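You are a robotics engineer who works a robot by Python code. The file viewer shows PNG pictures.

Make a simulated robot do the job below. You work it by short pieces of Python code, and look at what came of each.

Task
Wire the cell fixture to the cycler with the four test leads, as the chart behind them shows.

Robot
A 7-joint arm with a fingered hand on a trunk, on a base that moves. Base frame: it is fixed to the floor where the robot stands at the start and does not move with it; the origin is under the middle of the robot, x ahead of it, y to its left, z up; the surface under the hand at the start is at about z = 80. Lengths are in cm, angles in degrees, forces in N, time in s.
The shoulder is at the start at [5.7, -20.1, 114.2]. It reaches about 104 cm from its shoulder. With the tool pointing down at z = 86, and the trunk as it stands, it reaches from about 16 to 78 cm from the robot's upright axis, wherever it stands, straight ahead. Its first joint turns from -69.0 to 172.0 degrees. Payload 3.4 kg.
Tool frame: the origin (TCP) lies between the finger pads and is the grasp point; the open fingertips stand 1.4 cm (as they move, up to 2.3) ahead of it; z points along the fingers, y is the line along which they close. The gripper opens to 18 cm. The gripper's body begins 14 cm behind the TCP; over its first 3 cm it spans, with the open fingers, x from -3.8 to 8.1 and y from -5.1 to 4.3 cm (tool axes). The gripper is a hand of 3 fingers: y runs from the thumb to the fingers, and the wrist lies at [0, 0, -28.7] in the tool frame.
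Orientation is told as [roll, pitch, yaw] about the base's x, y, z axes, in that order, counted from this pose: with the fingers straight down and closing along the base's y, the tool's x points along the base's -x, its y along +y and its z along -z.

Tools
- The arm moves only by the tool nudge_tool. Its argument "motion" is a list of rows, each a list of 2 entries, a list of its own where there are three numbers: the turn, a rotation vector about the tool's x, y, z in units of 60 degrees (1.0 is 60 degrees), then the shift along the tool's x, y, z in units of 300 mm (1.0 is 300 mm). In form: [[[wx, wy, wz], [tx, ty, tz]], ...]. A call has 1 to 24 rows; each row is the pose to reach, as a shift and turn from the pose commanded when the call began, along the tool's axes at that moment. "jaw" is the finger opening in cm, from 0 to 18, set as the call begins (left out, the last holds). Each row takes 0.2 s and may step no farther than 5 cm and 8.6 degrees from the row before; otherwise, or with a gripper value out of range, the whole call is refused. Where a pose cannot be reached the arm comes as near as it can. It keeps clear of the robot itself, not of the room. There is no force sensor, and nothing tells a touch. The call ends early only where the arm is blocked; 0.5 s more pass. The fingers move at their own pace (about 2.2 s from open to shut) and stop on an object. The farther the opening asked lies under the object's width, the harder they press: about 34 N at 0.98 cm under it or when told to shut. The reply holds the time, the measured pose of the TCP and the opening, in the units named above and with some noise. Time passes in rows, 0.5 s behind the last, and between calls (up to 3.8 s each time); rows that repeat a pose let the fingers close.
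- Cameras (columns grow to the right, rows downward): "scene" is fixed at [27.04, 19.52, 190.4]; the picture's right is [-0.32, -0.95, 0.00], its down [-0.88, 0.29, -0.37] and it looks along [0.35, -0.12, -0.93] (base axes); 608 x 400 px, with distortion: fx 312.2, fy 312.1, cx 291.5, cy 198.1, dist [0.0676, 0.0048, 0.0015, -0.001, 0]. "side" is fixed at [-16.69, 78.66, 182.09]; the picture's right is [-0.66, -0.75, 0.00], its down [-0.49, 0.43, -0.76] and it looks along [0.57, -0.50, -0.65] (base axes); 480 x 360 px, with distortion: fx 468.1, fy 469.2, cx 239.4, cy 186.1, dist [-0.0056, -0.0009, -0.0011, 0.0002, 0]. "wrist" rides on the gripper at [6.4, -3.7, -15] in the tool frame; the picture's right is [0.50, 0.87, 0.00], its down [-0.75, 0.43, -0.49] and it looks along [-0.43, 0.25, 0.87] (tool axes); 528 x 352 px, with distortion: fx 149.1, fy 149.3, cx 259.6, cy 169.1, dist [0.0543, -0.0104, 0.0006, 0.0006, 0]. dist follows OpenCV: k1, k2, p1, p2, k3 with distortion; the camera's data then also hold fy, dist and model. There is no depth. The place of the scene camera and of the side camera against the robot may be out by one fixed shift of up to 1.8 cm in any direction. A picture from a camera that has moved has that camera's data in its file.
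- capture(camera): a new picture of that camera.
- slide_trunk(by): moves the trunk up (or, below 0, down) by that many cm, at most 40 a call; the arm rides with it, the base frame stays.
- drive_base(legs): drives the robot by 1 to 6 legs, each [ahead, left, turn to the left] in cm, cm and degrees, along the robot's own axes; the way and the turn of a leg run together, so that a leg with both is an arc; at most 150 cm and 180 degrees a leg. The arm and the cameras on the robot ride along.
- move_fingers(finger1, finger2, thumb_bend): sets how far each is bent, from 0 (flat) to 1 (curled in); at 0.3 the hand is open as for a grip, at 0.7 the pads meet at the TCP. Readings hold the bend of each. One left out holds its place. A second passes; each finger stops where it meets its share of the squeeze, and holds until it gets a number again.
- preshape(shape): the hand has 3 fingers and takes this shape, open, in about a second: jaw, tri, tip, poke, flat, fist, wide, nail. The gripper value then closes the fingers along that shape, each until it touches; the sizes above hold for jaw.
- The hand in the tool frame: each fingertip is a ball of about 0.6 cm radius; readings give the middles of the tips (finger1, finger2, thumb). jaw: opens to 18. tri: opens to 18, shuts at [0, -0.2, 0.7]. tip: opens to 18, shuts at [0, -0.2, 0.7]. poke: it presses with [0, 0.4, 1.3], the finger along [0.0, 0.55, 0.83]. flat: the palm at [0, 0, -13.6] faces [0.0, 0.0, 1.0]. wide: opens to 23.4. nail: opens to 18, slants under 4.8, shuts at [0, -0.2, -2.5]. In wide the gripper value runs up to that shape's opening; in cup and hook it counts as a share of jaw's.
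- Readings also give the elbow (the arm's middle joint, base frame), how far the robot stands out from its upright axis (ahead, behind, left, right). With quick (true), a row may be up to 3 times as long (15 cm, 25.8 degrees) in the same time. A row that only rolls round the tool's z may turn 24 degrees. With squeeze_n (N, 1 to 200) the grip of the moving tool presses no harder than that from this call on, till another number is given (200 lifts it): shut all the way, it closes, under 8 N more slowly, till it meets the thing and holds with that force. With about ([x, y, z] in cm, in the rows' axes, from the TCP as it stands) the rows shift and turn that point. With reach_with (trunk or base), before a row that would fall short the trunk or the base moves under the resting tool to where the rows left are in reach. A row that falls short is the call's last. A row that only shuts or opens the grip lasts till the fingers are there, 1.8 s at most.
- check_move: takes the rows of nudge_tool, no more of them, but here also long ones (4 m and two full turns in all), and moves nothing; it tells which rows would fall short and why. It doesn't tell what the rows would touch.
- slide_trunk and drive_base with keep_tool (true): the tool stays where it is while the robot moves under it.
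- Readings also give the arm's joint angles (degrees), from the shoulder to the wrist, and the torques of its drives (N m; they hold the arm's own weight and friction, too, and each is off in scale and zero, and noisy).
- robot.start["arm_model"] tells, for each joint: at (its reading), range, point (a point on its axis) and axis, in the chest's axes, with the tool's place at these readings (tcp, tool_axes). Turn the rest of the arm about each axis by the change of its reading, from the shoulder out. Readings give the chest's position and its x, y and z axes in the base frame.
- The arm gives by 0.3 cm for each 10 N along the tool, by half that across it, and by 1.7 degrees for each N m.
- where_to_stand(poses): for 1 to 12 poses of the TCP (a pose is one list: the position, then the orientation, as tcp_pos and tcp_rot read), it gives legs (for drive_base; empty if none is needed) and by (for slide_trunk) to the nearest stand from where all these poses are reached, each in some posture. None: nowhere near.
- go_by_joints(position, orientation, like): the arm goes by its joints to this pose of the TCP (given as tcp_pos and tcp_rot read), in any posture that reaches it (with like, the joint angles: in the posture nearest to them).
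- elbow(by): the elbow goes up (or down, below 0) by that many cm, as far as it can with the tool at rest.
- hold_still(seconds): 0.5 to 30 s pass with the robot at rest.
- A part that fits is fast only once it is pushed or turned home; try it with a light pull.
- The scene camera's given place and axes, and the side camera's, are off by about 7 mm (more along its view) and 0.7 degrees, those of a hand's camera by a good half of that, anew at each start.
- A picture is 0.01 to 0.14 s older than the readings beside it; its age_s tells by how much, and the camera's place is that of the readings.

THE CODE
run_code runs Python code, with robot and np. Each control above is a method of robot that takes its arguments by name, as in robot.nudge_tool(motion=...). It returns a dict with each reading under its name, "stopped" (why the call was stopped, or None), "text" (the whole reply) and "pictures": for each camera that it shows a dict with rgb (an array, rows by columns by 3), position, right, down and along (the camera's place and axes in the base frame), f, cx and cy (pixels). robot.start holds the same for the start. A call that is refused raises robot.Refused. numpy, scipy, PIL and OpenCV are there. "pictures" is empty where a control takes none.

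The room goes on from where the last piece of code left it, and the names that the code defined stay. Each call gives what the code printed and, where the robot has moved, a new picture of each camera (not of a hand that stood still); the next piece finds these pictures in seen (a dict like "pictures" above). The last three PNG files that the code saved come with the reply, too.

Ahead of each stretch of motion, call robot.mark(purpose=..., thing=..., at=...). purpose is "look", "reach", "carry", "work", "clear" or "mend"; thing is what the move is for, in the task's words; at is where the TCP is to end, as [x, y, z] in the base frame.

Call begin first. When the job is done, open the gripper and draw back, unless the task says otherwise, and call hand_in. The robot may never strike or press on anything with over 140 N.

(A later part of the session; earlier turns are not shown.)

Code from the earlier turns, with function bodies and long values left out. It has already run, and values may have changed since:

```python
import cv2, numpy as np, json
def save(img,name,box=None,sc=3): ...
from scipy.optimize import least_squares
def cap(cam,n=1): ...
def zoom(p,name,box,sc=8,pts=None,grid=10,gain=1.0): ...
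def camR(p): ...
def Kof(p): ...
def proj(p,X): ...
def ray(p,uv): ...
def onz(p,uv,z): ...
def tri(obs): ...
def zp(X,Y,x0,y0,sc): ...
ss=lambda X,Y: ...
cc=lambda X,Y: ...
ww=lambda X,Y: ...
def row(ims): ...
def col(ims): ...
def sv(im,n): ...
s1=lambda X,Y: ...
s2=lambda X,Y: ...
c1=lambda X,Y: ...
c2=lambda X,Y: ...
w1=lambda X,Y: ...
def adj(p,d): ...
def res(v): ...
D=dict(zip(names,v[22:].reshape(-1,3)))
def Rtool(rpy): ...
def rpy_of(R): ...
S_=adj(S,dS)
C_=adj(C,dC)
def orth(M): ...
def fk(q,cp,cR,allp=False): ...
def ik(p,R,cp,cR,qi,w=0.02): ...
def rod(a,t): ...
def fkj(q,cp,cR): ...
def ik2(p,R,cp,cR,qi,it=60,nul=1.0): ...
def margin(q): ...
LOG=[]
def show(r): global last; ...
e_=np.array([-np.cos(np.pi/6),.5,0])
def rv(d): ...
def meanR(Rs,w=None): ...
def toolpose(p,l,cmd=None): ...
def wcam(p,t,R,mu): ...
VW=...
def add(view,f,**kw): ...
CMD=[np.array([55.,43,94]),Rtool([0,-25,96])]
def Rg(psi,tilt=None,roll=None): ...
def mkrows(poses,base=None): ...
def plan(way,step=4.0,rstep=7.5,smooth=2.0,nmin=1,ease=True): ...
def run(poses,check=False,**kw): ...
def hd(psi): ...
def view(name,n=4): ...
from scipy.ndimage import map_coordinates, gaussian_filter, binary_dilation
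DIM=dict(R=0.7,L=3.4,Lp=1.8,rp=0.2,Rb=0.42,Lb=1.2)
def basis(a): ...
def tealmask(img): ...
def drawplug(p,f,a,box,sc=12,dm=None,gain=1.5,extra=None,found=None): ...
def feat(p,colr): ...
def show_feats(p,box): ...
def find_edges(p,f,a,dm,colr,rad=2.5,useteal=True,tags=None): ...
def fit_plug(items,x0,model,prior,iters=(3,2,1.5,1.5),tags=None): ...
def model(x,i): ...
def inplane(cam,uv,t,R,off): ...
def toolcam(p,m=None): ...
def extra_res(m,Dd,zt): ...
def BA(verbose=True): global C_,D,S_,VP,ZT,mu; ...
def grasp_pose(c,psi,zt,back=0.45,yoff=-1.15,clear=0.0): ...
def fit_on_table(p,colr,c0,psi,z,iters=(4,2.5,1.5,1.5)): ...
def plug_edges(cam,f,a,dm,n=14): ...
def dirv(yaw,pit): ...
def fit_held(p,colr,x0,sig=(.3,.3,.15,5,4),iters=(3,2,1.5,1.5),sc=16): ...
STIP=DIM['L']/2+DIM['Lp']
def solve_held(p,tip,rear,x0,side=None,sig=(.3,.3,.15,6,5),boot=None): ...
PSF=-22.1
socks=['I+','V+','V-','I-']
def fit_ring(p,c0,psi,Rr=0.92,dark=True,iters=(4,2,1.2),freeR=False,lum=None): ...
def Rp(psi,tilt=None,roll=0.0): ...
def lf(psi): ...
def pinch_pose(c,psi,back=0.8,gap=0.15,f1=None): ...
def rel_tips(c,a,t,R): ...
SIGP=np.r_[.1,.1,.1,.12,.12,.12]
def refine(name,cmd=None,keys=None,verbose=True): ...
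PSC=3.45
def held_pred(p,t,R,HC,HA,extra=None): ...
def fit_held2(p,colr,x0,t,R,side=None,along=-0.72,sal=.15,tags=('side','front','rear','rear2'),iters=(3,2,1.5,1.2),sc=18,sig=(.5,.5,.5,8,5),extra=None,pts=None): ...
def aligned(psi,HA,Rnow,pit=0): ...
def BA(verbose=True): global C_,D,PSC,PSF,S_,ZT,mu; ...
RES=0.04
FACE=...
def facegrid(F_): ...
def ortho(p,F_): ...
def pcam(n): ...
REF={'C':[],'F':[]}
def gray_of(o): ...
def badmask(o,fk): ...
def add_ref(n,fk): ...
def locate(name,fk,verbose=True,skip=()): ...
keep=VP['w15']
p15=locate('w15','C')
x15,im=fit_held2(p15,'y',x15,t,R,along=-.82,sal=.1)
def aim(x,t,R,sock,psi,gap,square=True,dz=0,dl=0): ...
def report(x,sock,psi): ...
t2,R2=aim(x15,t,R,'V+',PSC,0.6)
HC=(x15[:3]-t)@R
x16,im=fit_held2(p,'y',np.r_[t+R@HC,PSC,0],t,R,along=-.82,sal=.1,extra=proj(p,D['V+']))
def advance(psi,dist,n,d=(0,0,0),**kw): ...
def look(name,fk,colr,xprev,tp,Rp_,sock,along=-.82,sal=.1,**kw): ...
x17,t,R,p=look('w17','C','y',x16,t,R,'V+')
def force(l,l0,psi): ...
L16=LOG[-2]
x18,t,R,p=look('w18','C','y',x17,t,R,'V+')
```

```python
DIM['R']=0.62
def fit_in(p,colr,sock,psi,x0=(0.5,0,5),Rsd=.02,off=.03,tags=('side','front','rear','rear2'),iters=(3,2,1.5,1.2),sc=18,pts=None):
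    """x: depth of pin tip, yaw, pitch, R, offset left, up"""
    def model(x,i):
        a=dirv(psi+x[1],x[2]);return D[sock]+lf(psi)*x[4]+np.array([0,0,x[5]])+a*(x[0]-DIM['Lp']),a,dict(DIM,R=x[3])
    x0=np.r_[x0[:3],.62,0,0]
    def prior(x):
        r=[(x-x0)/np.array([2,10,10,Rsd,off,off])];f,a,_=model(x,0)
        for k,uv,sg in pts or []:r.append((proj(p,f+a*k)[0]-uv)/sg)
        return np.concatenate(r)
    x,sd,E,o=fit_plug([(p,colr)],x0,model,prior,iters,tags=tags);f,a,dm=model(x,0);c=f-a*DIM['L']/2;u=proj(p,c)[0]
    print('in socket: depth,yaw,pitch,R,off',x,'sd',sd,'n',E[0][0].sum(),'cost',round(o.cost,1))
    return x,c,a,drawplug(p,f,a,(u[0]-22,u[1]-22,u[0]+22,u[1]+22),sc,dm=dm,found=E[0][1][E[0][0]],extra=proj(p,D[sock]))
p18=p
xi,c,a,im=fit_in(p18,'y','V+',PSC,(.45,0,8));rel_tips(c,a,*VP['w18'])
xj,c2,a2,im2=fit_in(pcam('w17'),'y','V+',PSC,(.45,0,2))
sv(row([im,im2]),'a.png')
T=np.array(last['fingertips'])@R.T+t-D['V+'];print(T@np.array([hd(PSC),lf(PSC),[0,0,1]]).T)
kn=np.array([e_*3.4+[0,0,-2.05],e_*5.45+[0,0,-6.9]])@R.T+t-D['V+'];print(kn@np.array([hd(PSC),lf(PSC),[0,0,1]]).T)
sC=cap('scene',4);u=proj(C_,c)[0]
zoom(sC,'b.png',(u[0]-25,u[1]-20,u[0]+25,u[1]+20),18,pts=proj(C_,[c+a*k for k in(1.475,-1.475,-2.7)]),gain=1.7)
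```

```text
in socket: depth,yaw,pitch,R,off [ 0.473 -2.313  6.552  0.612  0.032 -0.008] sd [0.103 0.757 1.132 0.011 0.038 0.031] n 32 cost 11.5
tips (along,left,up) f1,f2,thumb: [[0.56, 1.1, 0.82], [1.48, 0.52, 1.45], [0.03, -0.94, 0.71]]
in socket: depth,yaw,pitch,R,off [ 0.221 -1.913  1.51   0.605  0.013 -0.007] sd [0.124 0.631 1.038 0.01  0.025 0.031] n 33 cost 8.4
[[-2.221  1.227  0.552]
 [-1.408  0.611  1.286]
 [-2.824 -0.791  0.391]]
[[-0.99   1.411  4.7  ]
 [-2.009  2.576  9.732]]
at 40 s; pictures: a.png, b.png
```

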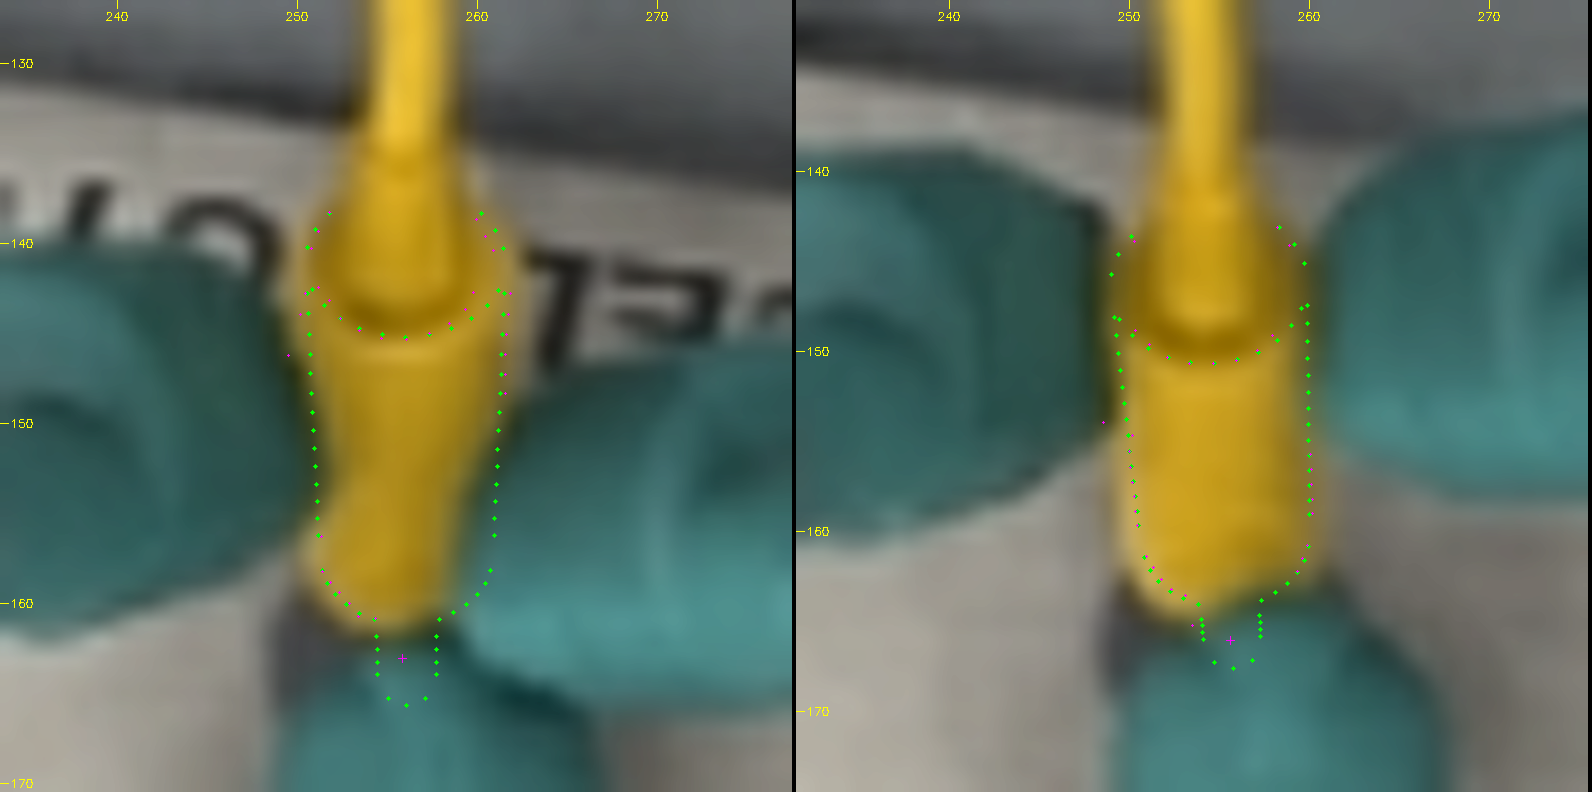

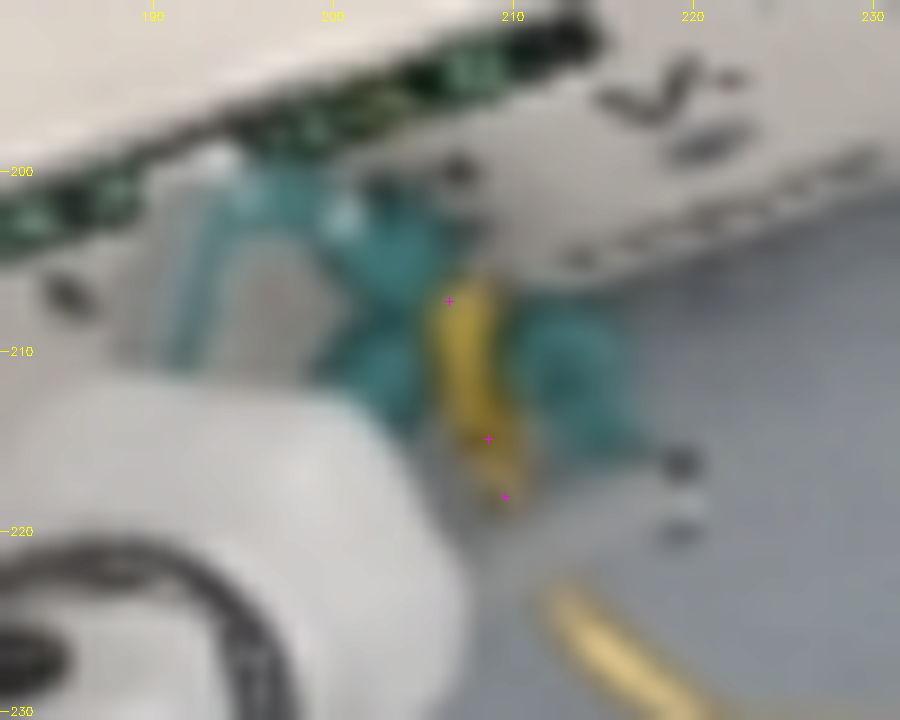

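```python
r=show(robot.move_fingers(finger1=0.655,finger2=0.68,thumb_bend=0.65));force(last,L16,PSC)
view('w19');p=locate('w19','C');t,R=VP['w19']
xi,c,a,im=fit_in(p,'y','V+',PSC,xi);rel_tips(c,a,t,R)
sv(row([im,zoom(p,None,(205,115,305,205),8,gain=1.3)]),'a.png')
```

```text
{'stopped': None, 'time_s': 41.2, 'tcp_pos': [72.33, 35.94, 86.67], 'tcp_rot': [6.4, -36.0, -27.1], 'grip_width': 1.9, 'bend': [0.66, 0.69, 0.64], 'fingertips': [[1.15, 1.14, 0.72], [-0.77, 0.4, 0.7], [0.01, -1.98, 0.89]], 'joint angles': [83.9, 1.5, -85.5, 81.0, 39.5, -94.6, 11.5], 'robot x, y, heading': [-3.03, 26.04, 0.0], 'chest position': [0.95, 25.81, 114.28]}
hand pushes with (along,left,up) N: [ 4.1 -0.3 -1.4]
w19 pose [72.269 36.03  86.645] [  6.338 -36.099 -27.148] vs cmd [-0.01   0.199  0.018]
w19 located [72.236 36.    86.596] d [-0.033 -0.03  -0.049  0.06   0.019 -0.023] n 37 rms 0.07 vs cmd [-0.043  0.169 -0.031]
in socket: depth,yaw,pitch,R,off [ 0.971  2.21  12.772  0.656 -0.003  0.006] sd [0.083 0.695 1.295 0.01  0.022 0.03 ] n 49 cost 21.1
tips (along,left,up) f1,f2,thumb: [[-0.06, 2.13, 0.52], [1.09, 0.65, 1.37], [-0.63, -1.12, 0.91]]
at 41 s; pictures: scene, wrist, side, a.png
```

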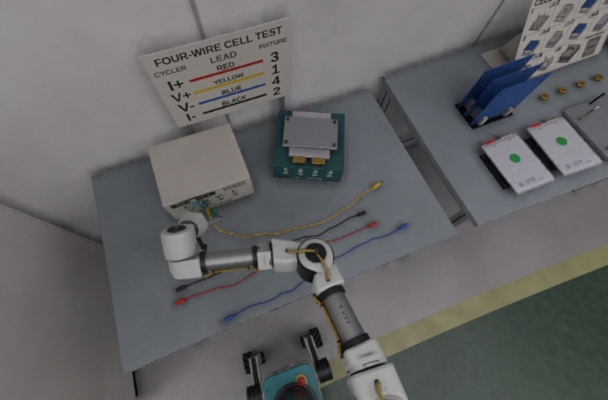

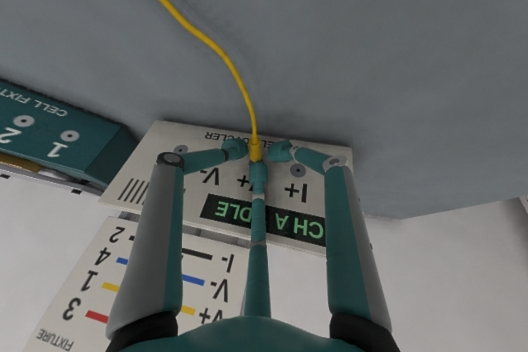

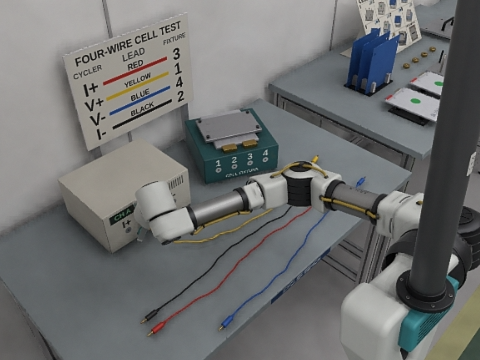

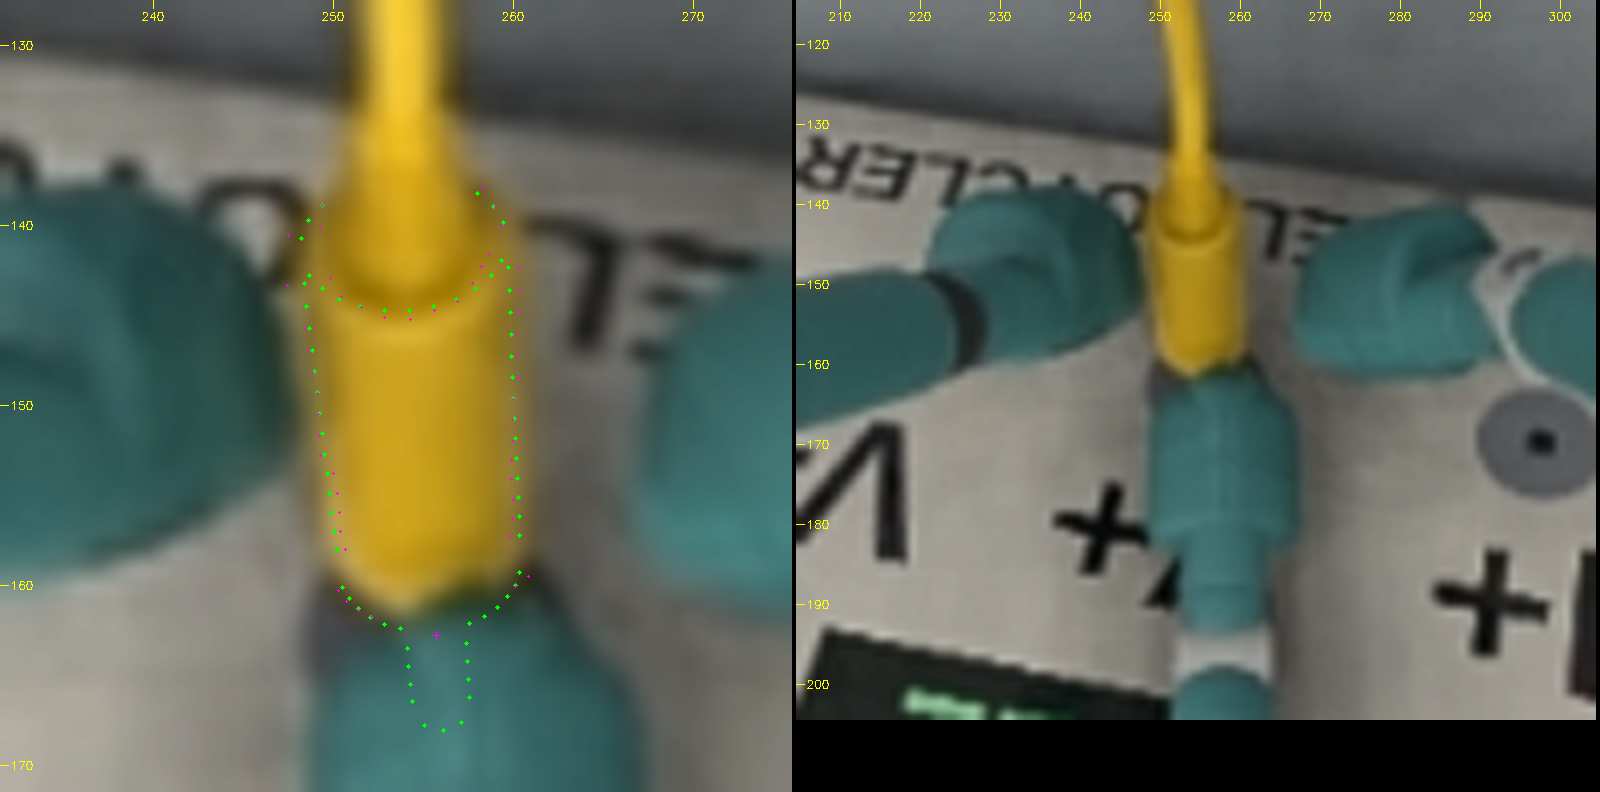

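```python
def Rpinch(f1,th,psi,tilt,roll=0.0):
    t_=np.radians(tilt);u=np.array(f1)-np.array(th);u/=np.linalg.norm(u);z=np.array([0,0,1.]);z=z-(z@u)*u;z/=np.linalg.norm(z);f=np.cross(z,u)
    A=np.array([f,u,z]).T;B=np.array([[np.cos(t_),0,np.sin(t_)],[0,1,0],[np.sin(t_),0,-np.cos(t_)]]).T
    return rv([0,0,psi])@rv([roll,0,0])@B@A.T
F1s=np.array([.93,.54,.72]);THs=np.array([0,-1.1,.78]);Ms=(F1s+THs)/2
Rs=Rpinch(F1s,THs,PSC,36);print(rpy_of(Rs))
w=D['V+']-hd(PSC)*5.05-lf(PSC)*.2+[0,0,.55];t2=w-Rs@Ms
print((np.array(last['fingertips'])@Rs.T+t2-D['V+'])@np.array([hd(PSC),lf(PSC),[0,0,1]]).T)
ps=plan([(CMD[0]-hd(PSC)*1.0+[0,0,.1],CMD[1]),(t2,Rs)],step=1.5,rstep=5,smooth=.5);tx=run(ps,check=True)
r=run(ps)
r=show(robot.move_fingers(finger1=0.665,finger2=0.635,thumb_bend=0.655))
view('w20');p=locate('w20','C');t,R=VP['w20']
xi,c,a,im=fit_in(p,'y','V+',PSC,(.45,2,6));rel_tips(c,a,t,R)
sv(row([im,zoom(p,None,(205,125,305,215),8,gain=1.3)]),'a.png')
```

```text
[ 18.309 -31.6   -32.07 ]
[[-4.954  1.373  0.595]
 [-3.939 -0.216  1.419]
 [-5.358 -1.907  0.22 ]]
every row is in reach
fingertips at the last pose, as now bent (base frame): [[69.8, 36.6, 86.0], [71.0, 35.1, 86.9], [69.5, 33.2, 85.7]]
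{'stopped': None, 'time_s': 42.5, 'tcp_pos': [69.54, 35.0, 86.82], 'tcp_rot': [18.3, -31.6, -32.0], 'grip_width': 1.54, 'bend': [0.65, 0.68, 0.65], 'fingertips': [[1.49, 0.9, 0.67], [-0.99, 0.61, 0.72], [0.0, -1.78, 0.85]], 'joint angles': [80.1, 11.0, -81.6, 95.9, 37.9, -90.8, 16.8], 'robot x, y, heading': [-3.03, 26.04, 0.0], 'chest position': [1.11, 25.91, 114.25]}
cmd [69.807 35.004 86.917] [ 18.309 -31.6   -32.07 ] err [-0.267 -0.004 -0.097] [-0.009  0.     0.07 ] tq [22.8, -2.55, 9.19, 2.23, -1.15, 0.18, -0.13]
{'stopped': None, 'time_s': 43.5, 'tcp_pos': [69.54, 34.96, 86.78], 'tcp_rot': [18.3, -31.7, -32.0], 'grip_width': 1.39, 'bend': [0.66, 0.63, 0.65], 'fingertips': [[1.28, 0.72, 0.8], [-1.87, 1.06, 0.66], [0.0, -1.78, 0.85]], 'joint angles': [80.1, 11.1, -81.6, 95.9, 37.9, -90.8, 16.8], 'robot x, y, heading': [-3.03, 26.04, 0.0], 'chest position': [1.11, 25.92, 114.25]}
w20 pose [69.584 34.982 86.865] [ 18.281 -31.636 -31.993] vs cmd [-0.223 -0.022 -0.052]
w20 located [69.66  34.983 86.766] d [ 0.077  0.001 -0.099  0.031  0.034  0.011] n 37 rms 0.05 vs cmd [-0.146 -0.02  -0.151]
in socket: depth,yaw,pitch,R,off [ 0.17   0.667  1.932  0.61  -0.029 -0.001] sd [0.121 0.473 0.916 0.009 0.025 0.03 ] n 51 cost 10.2
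tips (along,left,up) f1,f2,thumb: [[-2.24, 1.15, 0.38], [0.05, -0.13, 2.16], [-2.39, -1.66, 0.35]]
at 44 s; pictures: scene, wrist, side, a.png
```

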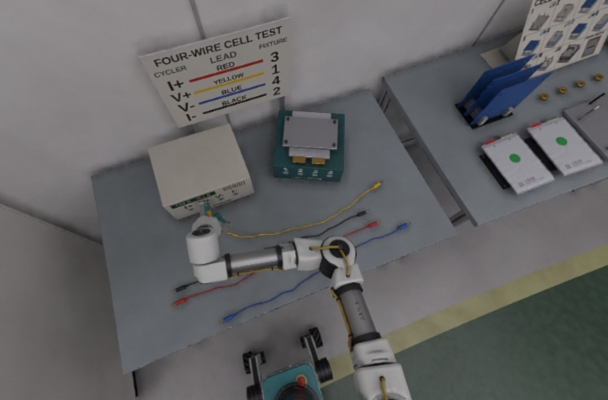

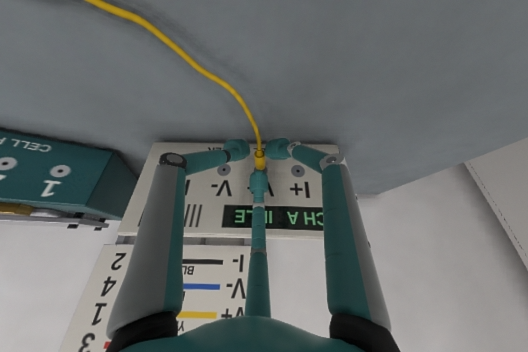

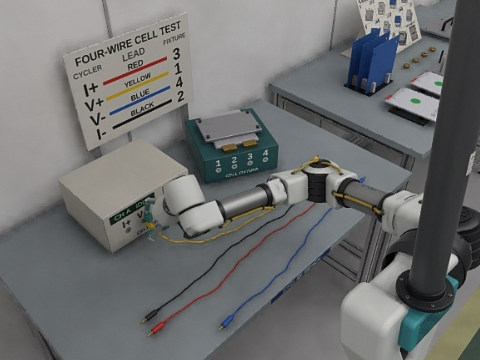

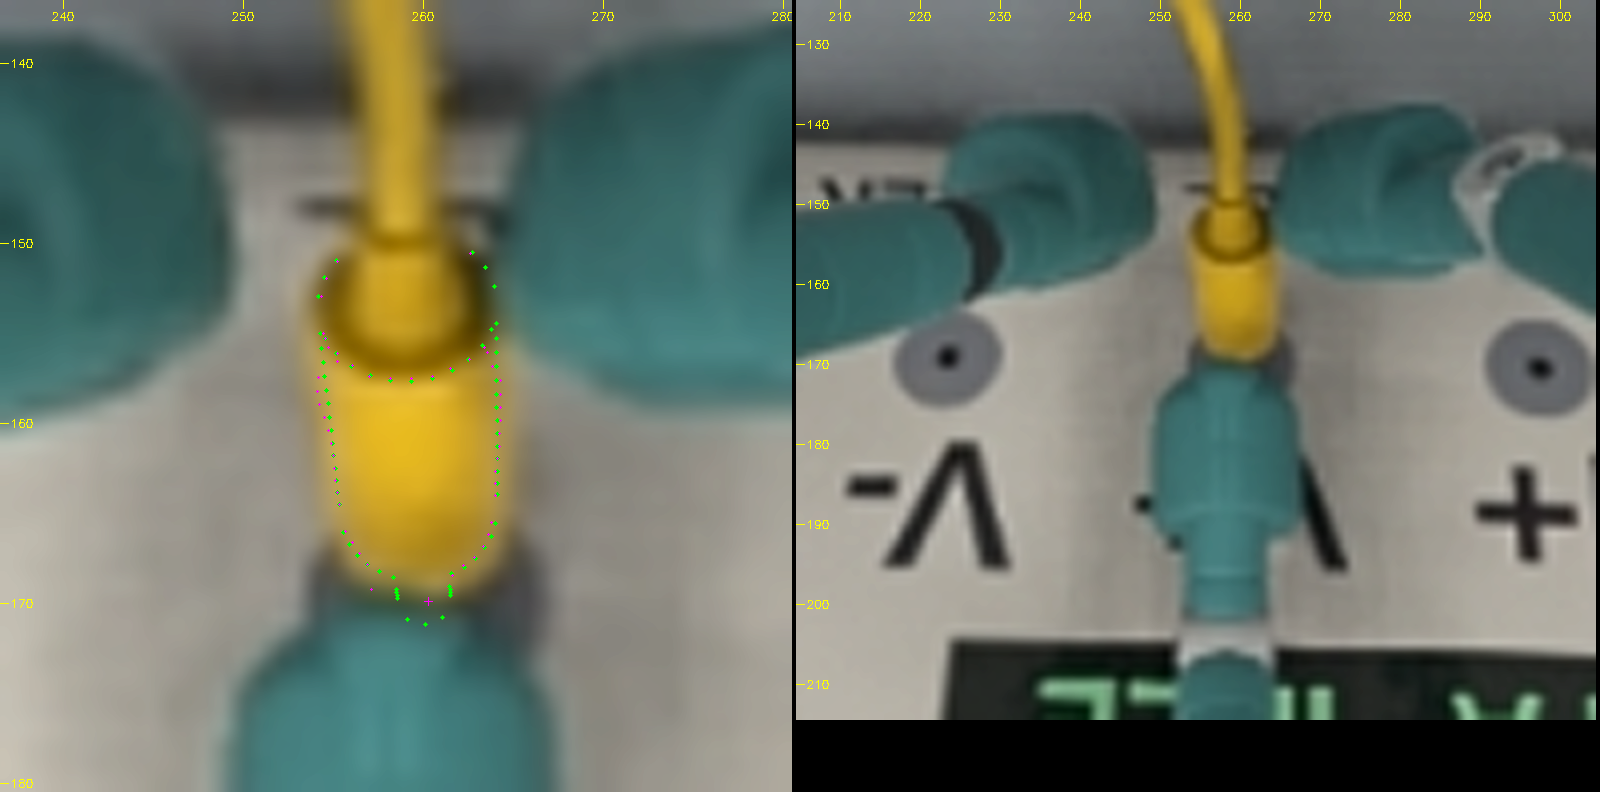

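```python
sS=cap('side',5);u=proj(S_,c)[0];p20=p
im1=zoom(sS,None,(u[0]-20,u[1]-20,u[0]+20,u[1]+20),18,pts=proj(S_,[D['V+'],D['I+']]+[c+a*k for k in(1.475,-1.475,-2.7)]),gain=1.5)
sC=cap('scene',5);u=proj(C_,c)[0]
im2=zoom(sC,None,(u[0]-20,u[1]-20,u[0]+20,u[1]+20),18,pts=proj(C_,[D['V+'],D['V-']]+[c+a*k for k in(1.475,-1.475,-2.7)]),gain=1.7)
sv(row([im1,im2]),'a.png')
```

```text
at 44 s; pictures: a.png
```

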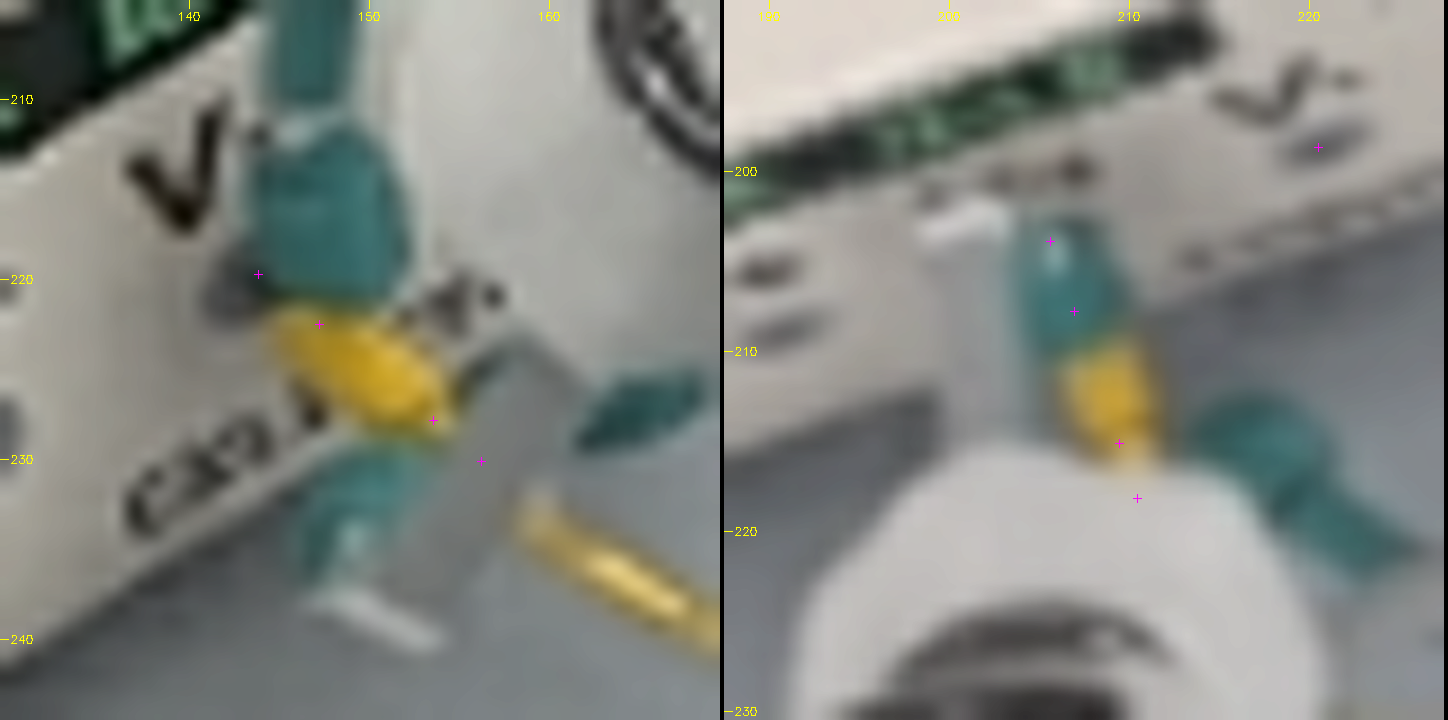

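```python
def tips_face(t,R,sock,psi):
    T=(np.array(last['fingertips'])@R.T+t-D[sock])@np.array([hd(psi),lf(psi),[0,0,1]]).T;print('tips vs socket',T.round(2).tolist());return T
T=tips_face(t,R,'V+',PSC)
r=run([(CMD[0]+hd(PSC)*.35+lf(PSC)*.24+[0,0,-.35],CMD[1])],squeeze_n=14)
r=show(robot.move_fingers(finger1=0.695,thumb_bend=0.695));L21=last
view('w21');p=locate('w21','C');t,R=VP['w21'];T=tips_face(t,R,'V+',PSC)
xi,c,a,im=fit_in(p,'y','V+',PSC,(.45,1,4));rel_tips(c,a,t,R)
sv(row([im,zoom(p,None,(205,125,305,215),8,gain=1.3)]),'a.png')
```

```text
tips vs socket [[-5.32, 1.06, 0.2], [-3.07, -0.19, 2.05], [-5.44, -1.75, 0.16]]
{'stopped': None, 'time_s': 44.2, 'tcp_pos': [70.02, 35.1, 86.46], 'tcp_rot': [18.3, -31.7, -32.0], 'grip_width': 1.39, 'bend': [0.66, 0.63, 0.65], 'fingertips': [[1.28, 0.72, 0.8], [-1.87, 1.06, 0.66], [0.0, -1.78, 0.85]], 'joint angles': [80.0, 10.5, -81.8, 94.8, 37.7, -90.2, 16.6], 'robot x, y, heading': [-3.03, 26.04, 0.0], 'chest position': [1.1, 25.92, 114.25]}
cmd [70.142 35.263 86.567] [ 18.309 -31.6   -32.07 ] err [-0.122 -0.163 -0.107] [-0.009 -0.1    0.07 ] tq [23.42, -3.3, 8.53, 1.93, -1.18, 0.26, -0.08]
{'stopped': None, 'time_s': 45.6, 'tcp_pos': [70.0, 35.14, 86.49], 'tcp_rot': [18.3, -31.7, -32.0], 'grip_width': 0.0, 'bend': [0.7, 0.63, 0.69], 'fingertips': [[0.66, 0.3, 0.69], [-1.87, 1.06, 0.66], [0.0, -0.67, 0.57]], 'joint angles': [80.0, 10.5, -81.8, 94.8, 37.8, -90.2, 16.6], 'robot x, y, heading': [-3.03, 26.04, 0.0], 'chest position': [1.08, 25.92, 114.25]}
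w21 pose [70.005 35.193 86.499] [ 18.277 -31.671 -31.975] vs cmd [-0.137 -0.071 -0.068]
w21 located [69.994 35.269 86.488] d [-0.011  0.076 -0.011  0.018  0.018  0.015] n 28 rms 0.06 vs cmd [-0.148  0.006 -0.079]
tips vs socket [[-4.78, 0.66, 0.22], [-2.72, 0.07, 1.78], [-4.79, -0.51, 0.41]]
in socket: depth,yaw,pitch,R,off [-0.051  1.237  1.692  0.62  -0.002  0.   ] sd [0.448 1.118 6.52  0.016 0.028 0.03 ] n 21 cost 0.9
tips (along,left,up) f1,f2,thumb: [[-1.48, 0.76, 0.36], [0.61, 0.14, 1.86], [-1.51, -0.4, 0.55]]
at 46 s; pictures: scene, wrist, side, a.png
```

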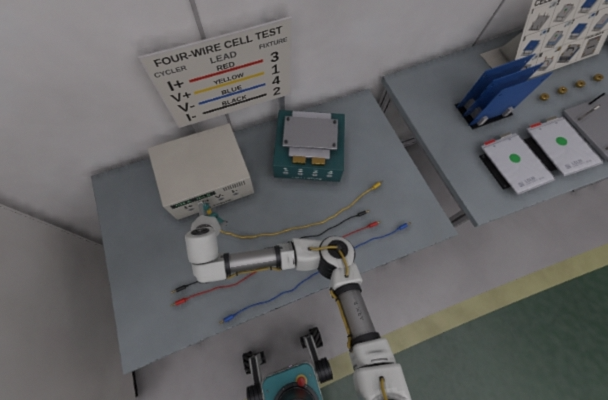

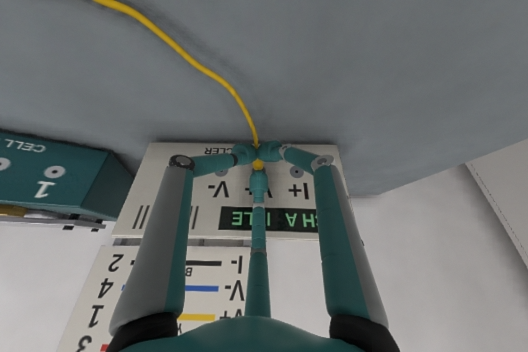

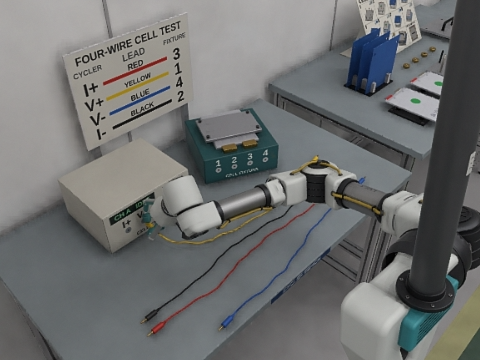

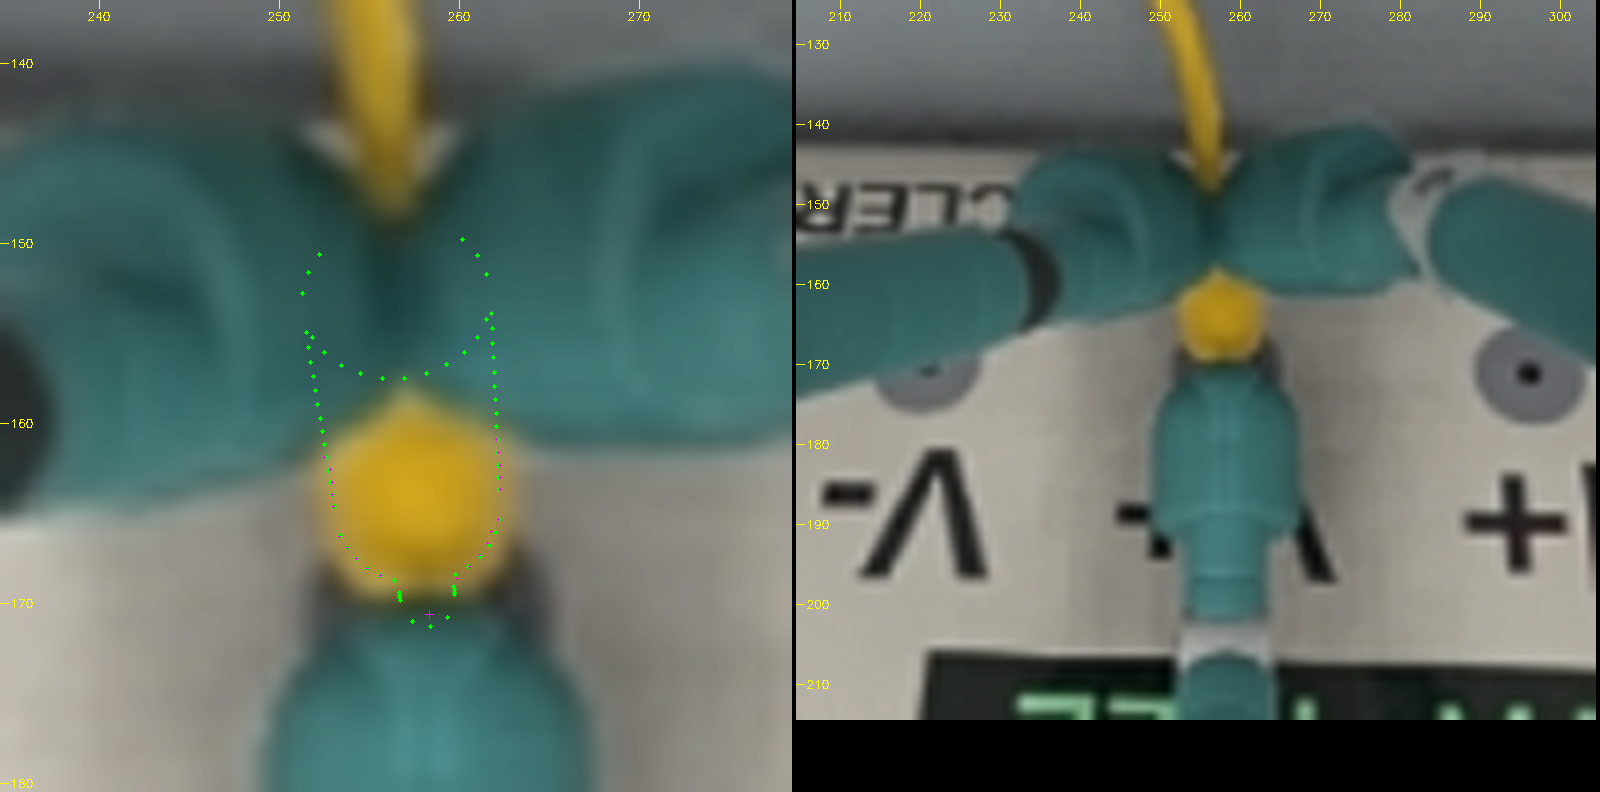

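```python
robot.mark(purpose='mend',thing='yellow plug into cycler V+',at=(CMD[0]+[0,0,-.55]).round(1).tolist())
r=show(robot.move_fingers(finger1=0.672,thumb_bend=0.668))
r=run([(CMD[0]-hd(PSC)*.15-lf(PSC)*.08+[0,0,-.55],CMD[1])])
view('w22');p=locate('w22','C');t,R=VP['w22'];T=tips_face(t,R,'V+',PSC);im0=zoom(p,None,(225,130,290,190),12,gain=1.3)
xi,c,a,im=fit_in(p,'y','V+',PSC,(.45,1,4));rel_tips(c,a,t,R)
r=show(robot.move_fingers(finger1=0.695,thumb_bend=0.695));L21=last
view('w23');p=locate('w23','C');t,R=VP['w23'];T=tips_face(t,R,'V+',PSC)
sv(row([im0,zoom(p,None,(225,130,290,190),12,gain=1.3)]),'a.png')
```

```text
{'stopped': None, 'time_s': 46.6, 'tcp_pos': [70.04, 35.14, 86.45], 'tcp_rot': [18.3, -31.7, -32.0], 'grip_width': 0.92, 'bend': [0.67, 0.63, 0.66], 'fingertips': [[1.17, 0.62, 0.73], [-1.87, 1.06, 0.66], [0.04, -1.51, 0.73]], 'joint angles': [80.0, 10.5, -81.8, 94.7, 37.7, -90.2, 16.6], 'robot x, y, heading': [-3.03, 26.04, 0.0], 'chest position': [1.11, 25.92, 114.25]}
{'stopped': None, 'time_s': 47.4, 'tcp_pos': [69.88, 35.18, 86.04], 'tcp_rot': [18.3, -31.7, -32.0], 'grip_width': 0.92, 'bend': [0.67, 0.63, 0.66], 'fingertips': [[1.08, 0.59, 0.72], [-1.87, 1.06, 0.66], [0.04, -1.51, 0.73]], 'joint angles': [79.6, 10.7, -82.0, 94.9, 37.3, -90.0, 16.7], 'robot x, y, heading': [-3.03, 26.04, 0.0], 'chest position': [1.11, 25.92, 114.25]}
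cmd [69.997 35.175 86.017] [ 18.309 -31.6   -32.07 ] err [-0.117  0.005  0.023] [-0.009 -0.1    0.07 ] tq [23.19, -1.7, 8.83, 2.4, -1.2, 0.16, -0.04]
w22 pose [69.882 35.287 86.041] [ 18.283 -31.691 -31.98 ] vs cmd [-0.115  0.112  0.024]
w22 located [69.901 35.221 85.998] d [ 0.019 -0.067 -0.044  0.042  0.03  -0.018] n 39 rms 0.06 vs cmd [-0.096  0.046 -0.019]
tips vs socket [[-5.03, 1.07, -0.44], [-2.82, 0.03, 1.29], [-5.17, -1.27, -0.46]]
in socket: depth,yaw,pitch,R,off [-0.55   0.741 -1.174  0.613 -0.022 -0.001] sd [0.245 0.442 1.3   0.01  0.027 0.03 ] n 47 cost 13.3
tips (along,left,up) f1,f2,thumb: [[-1.23, 1.16, -0.54], [0.93, 0.09, 1.23], [-1.4, -1.18, -0.56]]
{'stopped': None, 'time_s': 48.6, 'tcp_pos': [69.86, 35.14, 86.06], 'tcp_rot': [18.3, -31.7, -32.0], 'grip_width': 0.08, 'bend': [0.68, 0.63, 0.69], 'fingertips': [[0.82, 0.47, 0.82], [-1.87, 1.06, 0.66], [-0.04, -0.82, 0.73]], 'joint angles': [79.6, 10.7, -82.0, 94.9, 37.4, -90.0, 16.7], 'robot x, y, heading': [-3.04, 26.04, 0.0], 'chest position': [1.09, 25.92, 114.25]}
w23 pose [69.865 35.247 86.064] [ 18.273 -31.672 -31.974] vs cmd [-0.132  0.072  0.047]
w23 located [69.882 35.186 86.016] d [ 0.016 -0.061 -0.048  0.039  0.02  -0.025] n 34 rms 0.05 vs cmd [-0.116  0.011 -0.001]
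tips vs socket [[-4.86, 0.8, -0.39], [-2.84, -0.0, 1.3], [-4.85, -0.74, -0.21]]
at 49 s; pictures: scene, wrist, side, a.png
```

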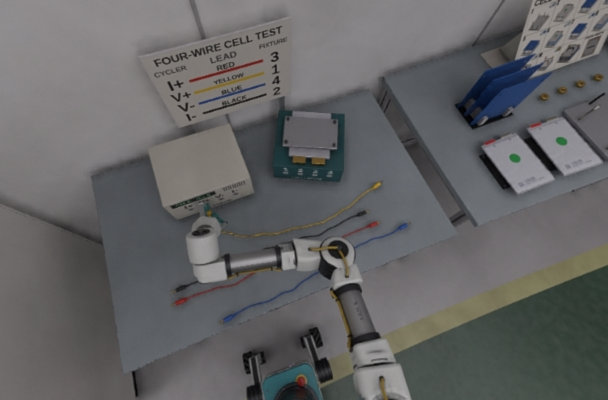

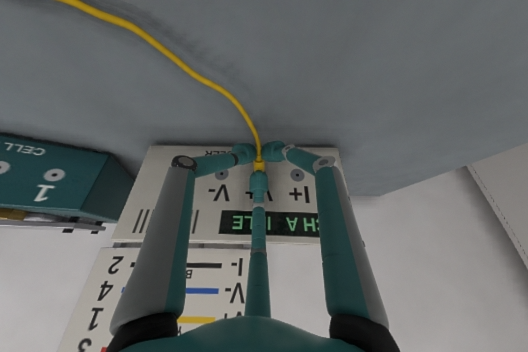

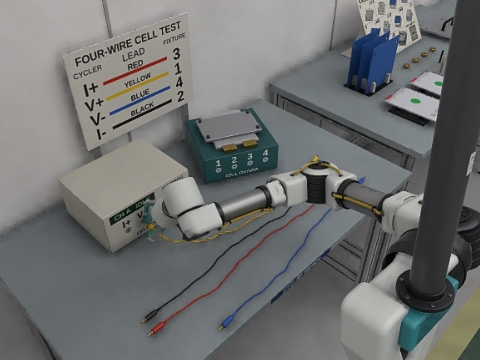

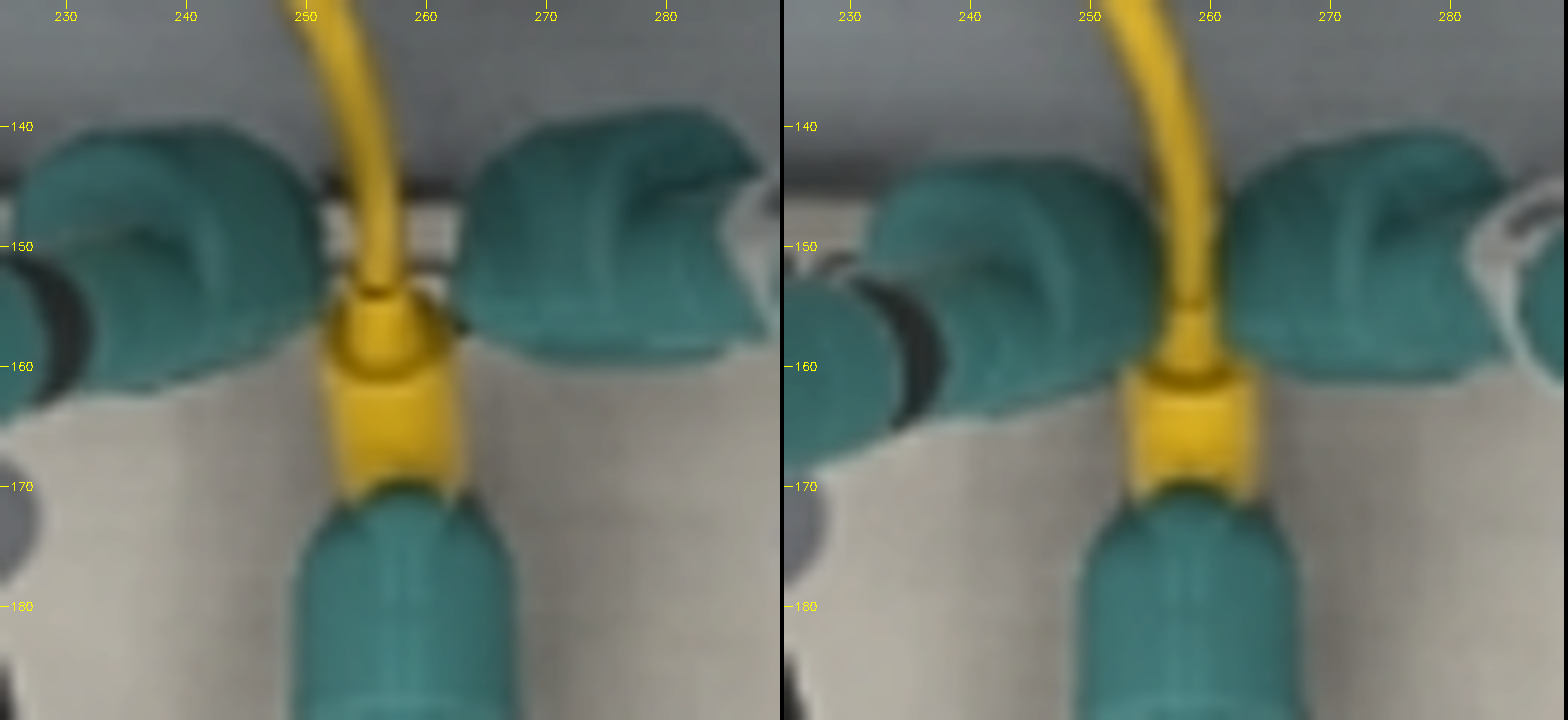

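```python
robot.mark(purpose='work',thing='press yellow plug home in cycler V+',at=(CMD[0]+hd(PSC)*1.7+[0,0,.2]).round(1).tolist())
b=CMD[0].copy();Rb=CMD[1]
r=run([(b+hd(PSC)*d+[0,0,z],Rb) for d,z in((.3,.08),(.6,.15),(.9,.2),(1.15,.2))]);force(last,L21,PSC);force(last,L16,PSC)
view('w24');p=locate('w24','C');t,R=VP['w24'];T=tips_face(t,R,'V+',PSC)
def homepts(sock,psi,depth=None):
    d=DIM['Lp'] if depth is None else depth
    return D[sock]+hd(psi)*(d-DIM['Lp']),hd(psi)
sv(row([drawplug(p,*homepts('V+',PSC),(232,135,282,185),16,gain=1.3),zoom(cap('side',4),None,(125,200,170,245),17,gain=1.5)]),'a.png')
```

```text
{'stopped': None, 'time_s': 50.0, 'tcp_pos': [70.81, 35.18, 86.27], 'tcp_rot': [18.1, -31.4, -31.9], 'grip_width': 0.2, 'bend': [0.68, 0.63, 0.69], 'fingertips': [[0.79, 0.59, 0.67], [-1.87, 1.06, 0.66], [0.01, -0.91, 0.71]], 'joint angles': [80.1, 10.0, -81.6, 92.6, 38.0, -89.0, 15.3], 'robot x, y, heading': [-3.04, 26.04, 0.0], 'chest position': [1.08, 25.98, 114.35]}
cmd [71.145 35.241 86.217] [ 18.309 -31.6   -32.07 ] err [-0.335 -0.061  0.053] [-0.209  0.2    0.17 ] tq [26.09, -0.46, 10.03, 0.79, -2.59, 0.72, -0.12]
hand pushes with (along,left,up) N: [5.5 0.  0.1]
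hand pushes with (along,left,up) N: [6.6 0.5 0.8]
w24 pose [70.798 35.218 86.302] [ 18.033 -31.418 -31.825] vs cmd [-0.347 -0.023  0.085]
w24 located [70.841 35.271 86.239] d [ 0.043  0.054 -0.063  0.008  0.028  0.065] n 29 rms 0.07 vs cmd [-0.304  0.03   0.022]
tips vs socket [[-3.92, 0.93, -0.0], [-1.87, 0.03, 1.52], [-3.97, -0.76, -0.02]]
at 50 s; pictures: scene, wrist, side, a.png
```

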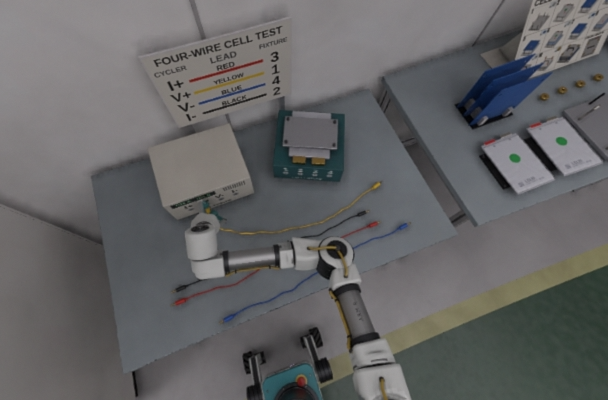

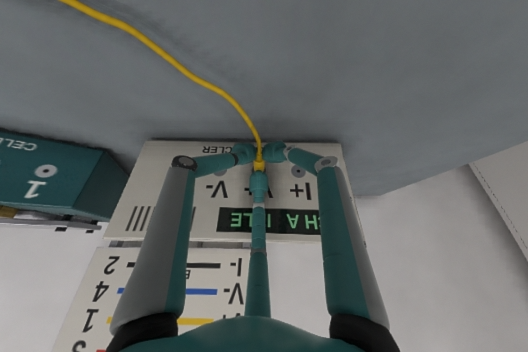

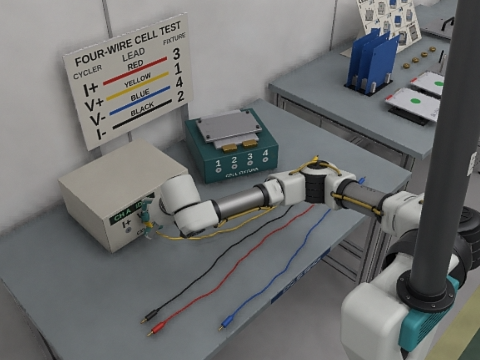

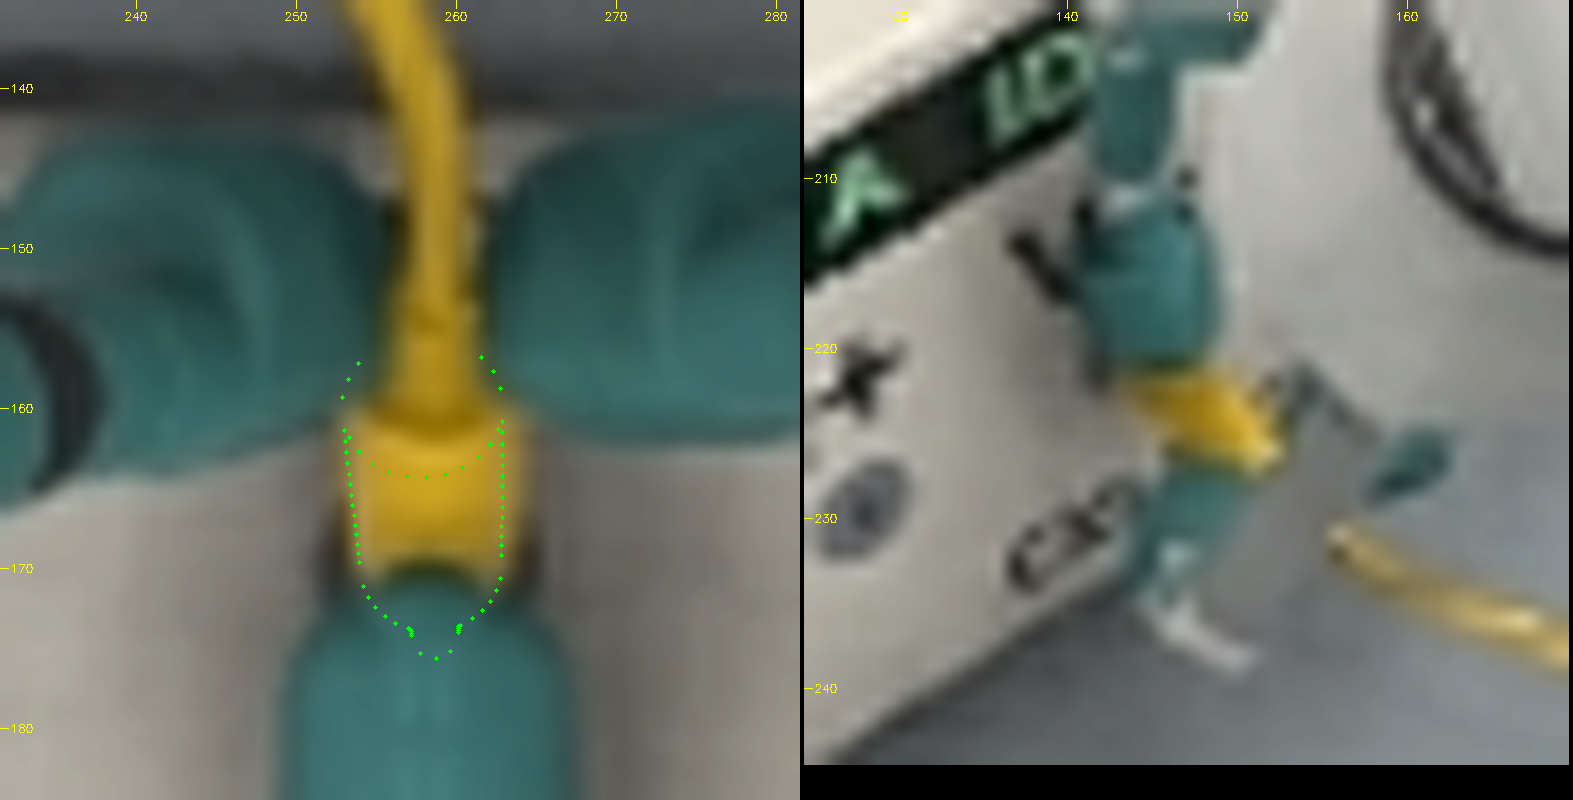

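```python
def about(pose,pt_tool,axis,deg,shift):
    t,R=pose;w=t+R@pt_tool;R2=rv(np.array(axis)*deg)@R;return (w+shift-R2@pt_tool,R2)
Mp=np.array([.4,-.16,.7]);b=(CMD[0].copy(),CMD[1].copy())
r=run([about(b,Mp,lf(PSC),-dg,hd(PSC)*d) for d,dg in((.25,1.5),(.5,3),(.75,4.5),(.95,5))]);force(last,L21,PSC)
view('w25');p=locate('w25','C');t,R=VP['w25'];T=tips_face(t,R,'V+',PSC)
sv(row([drawplug(p,*homepts('V+',PSC),(232,135,282,185),16,gain=1.3),zoom(cap('side',4),None,(125,200,170,245),17,gain=1.5)]),'a.png')
```

```text
{'stopped': None, 'time_s': 51.4, 'tcp_pos': [72.01, 35.14, 86.05], 'tcp_rot': [21.5, -35.3, -33.5], 'grip_width': 0.38, 'bend': [0.67, 0.64, 0.69], 'fingertips': [[1.07, 0.53, 0.72], [-1.7, 1.0, 0.66], [0.02, -0.95, 0.72]], 'joint angles': [79.0, 10.7, -83.6, 93.1, 32.2, -86.4, 17.2], 'robot x, y, heading': [-3.04, 26.04, 0.0], 'chest position': [1.06, 25.75, 114.28]}
cmd [72.023 35.292 86.208] [ 21.867 -35.629 -34.041] err [-0.013 -0.152 -0.158] [-0.367  0.329  0.541] tq [26.85, -2.03, 10.68, 1.86, -2.47, 0.89, -0.01]
hand pushes with (along,left,up) N: [3.2 1.1 2. ]
w25 pose [71.932 35.201 86.093] [ 21.496 -35.318 -33.558] vs cmd [-0.091 -0.091 -0.114]
w25 located [71.963 35.232 85.947] d [ 0.031  0.031 -0.146  0.037  0.01  -0.008] n 22 rms 0.07 vs cmd [-0.06  -0.059 -0.26 ]
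tips vs socket [[-2.91, 0.91, -0.5], [-0.96, -0.04, 1.29], [-2.8, -0.9, -0.34]]
at 51 s; pictures: scene, wrist, side, a.png
```

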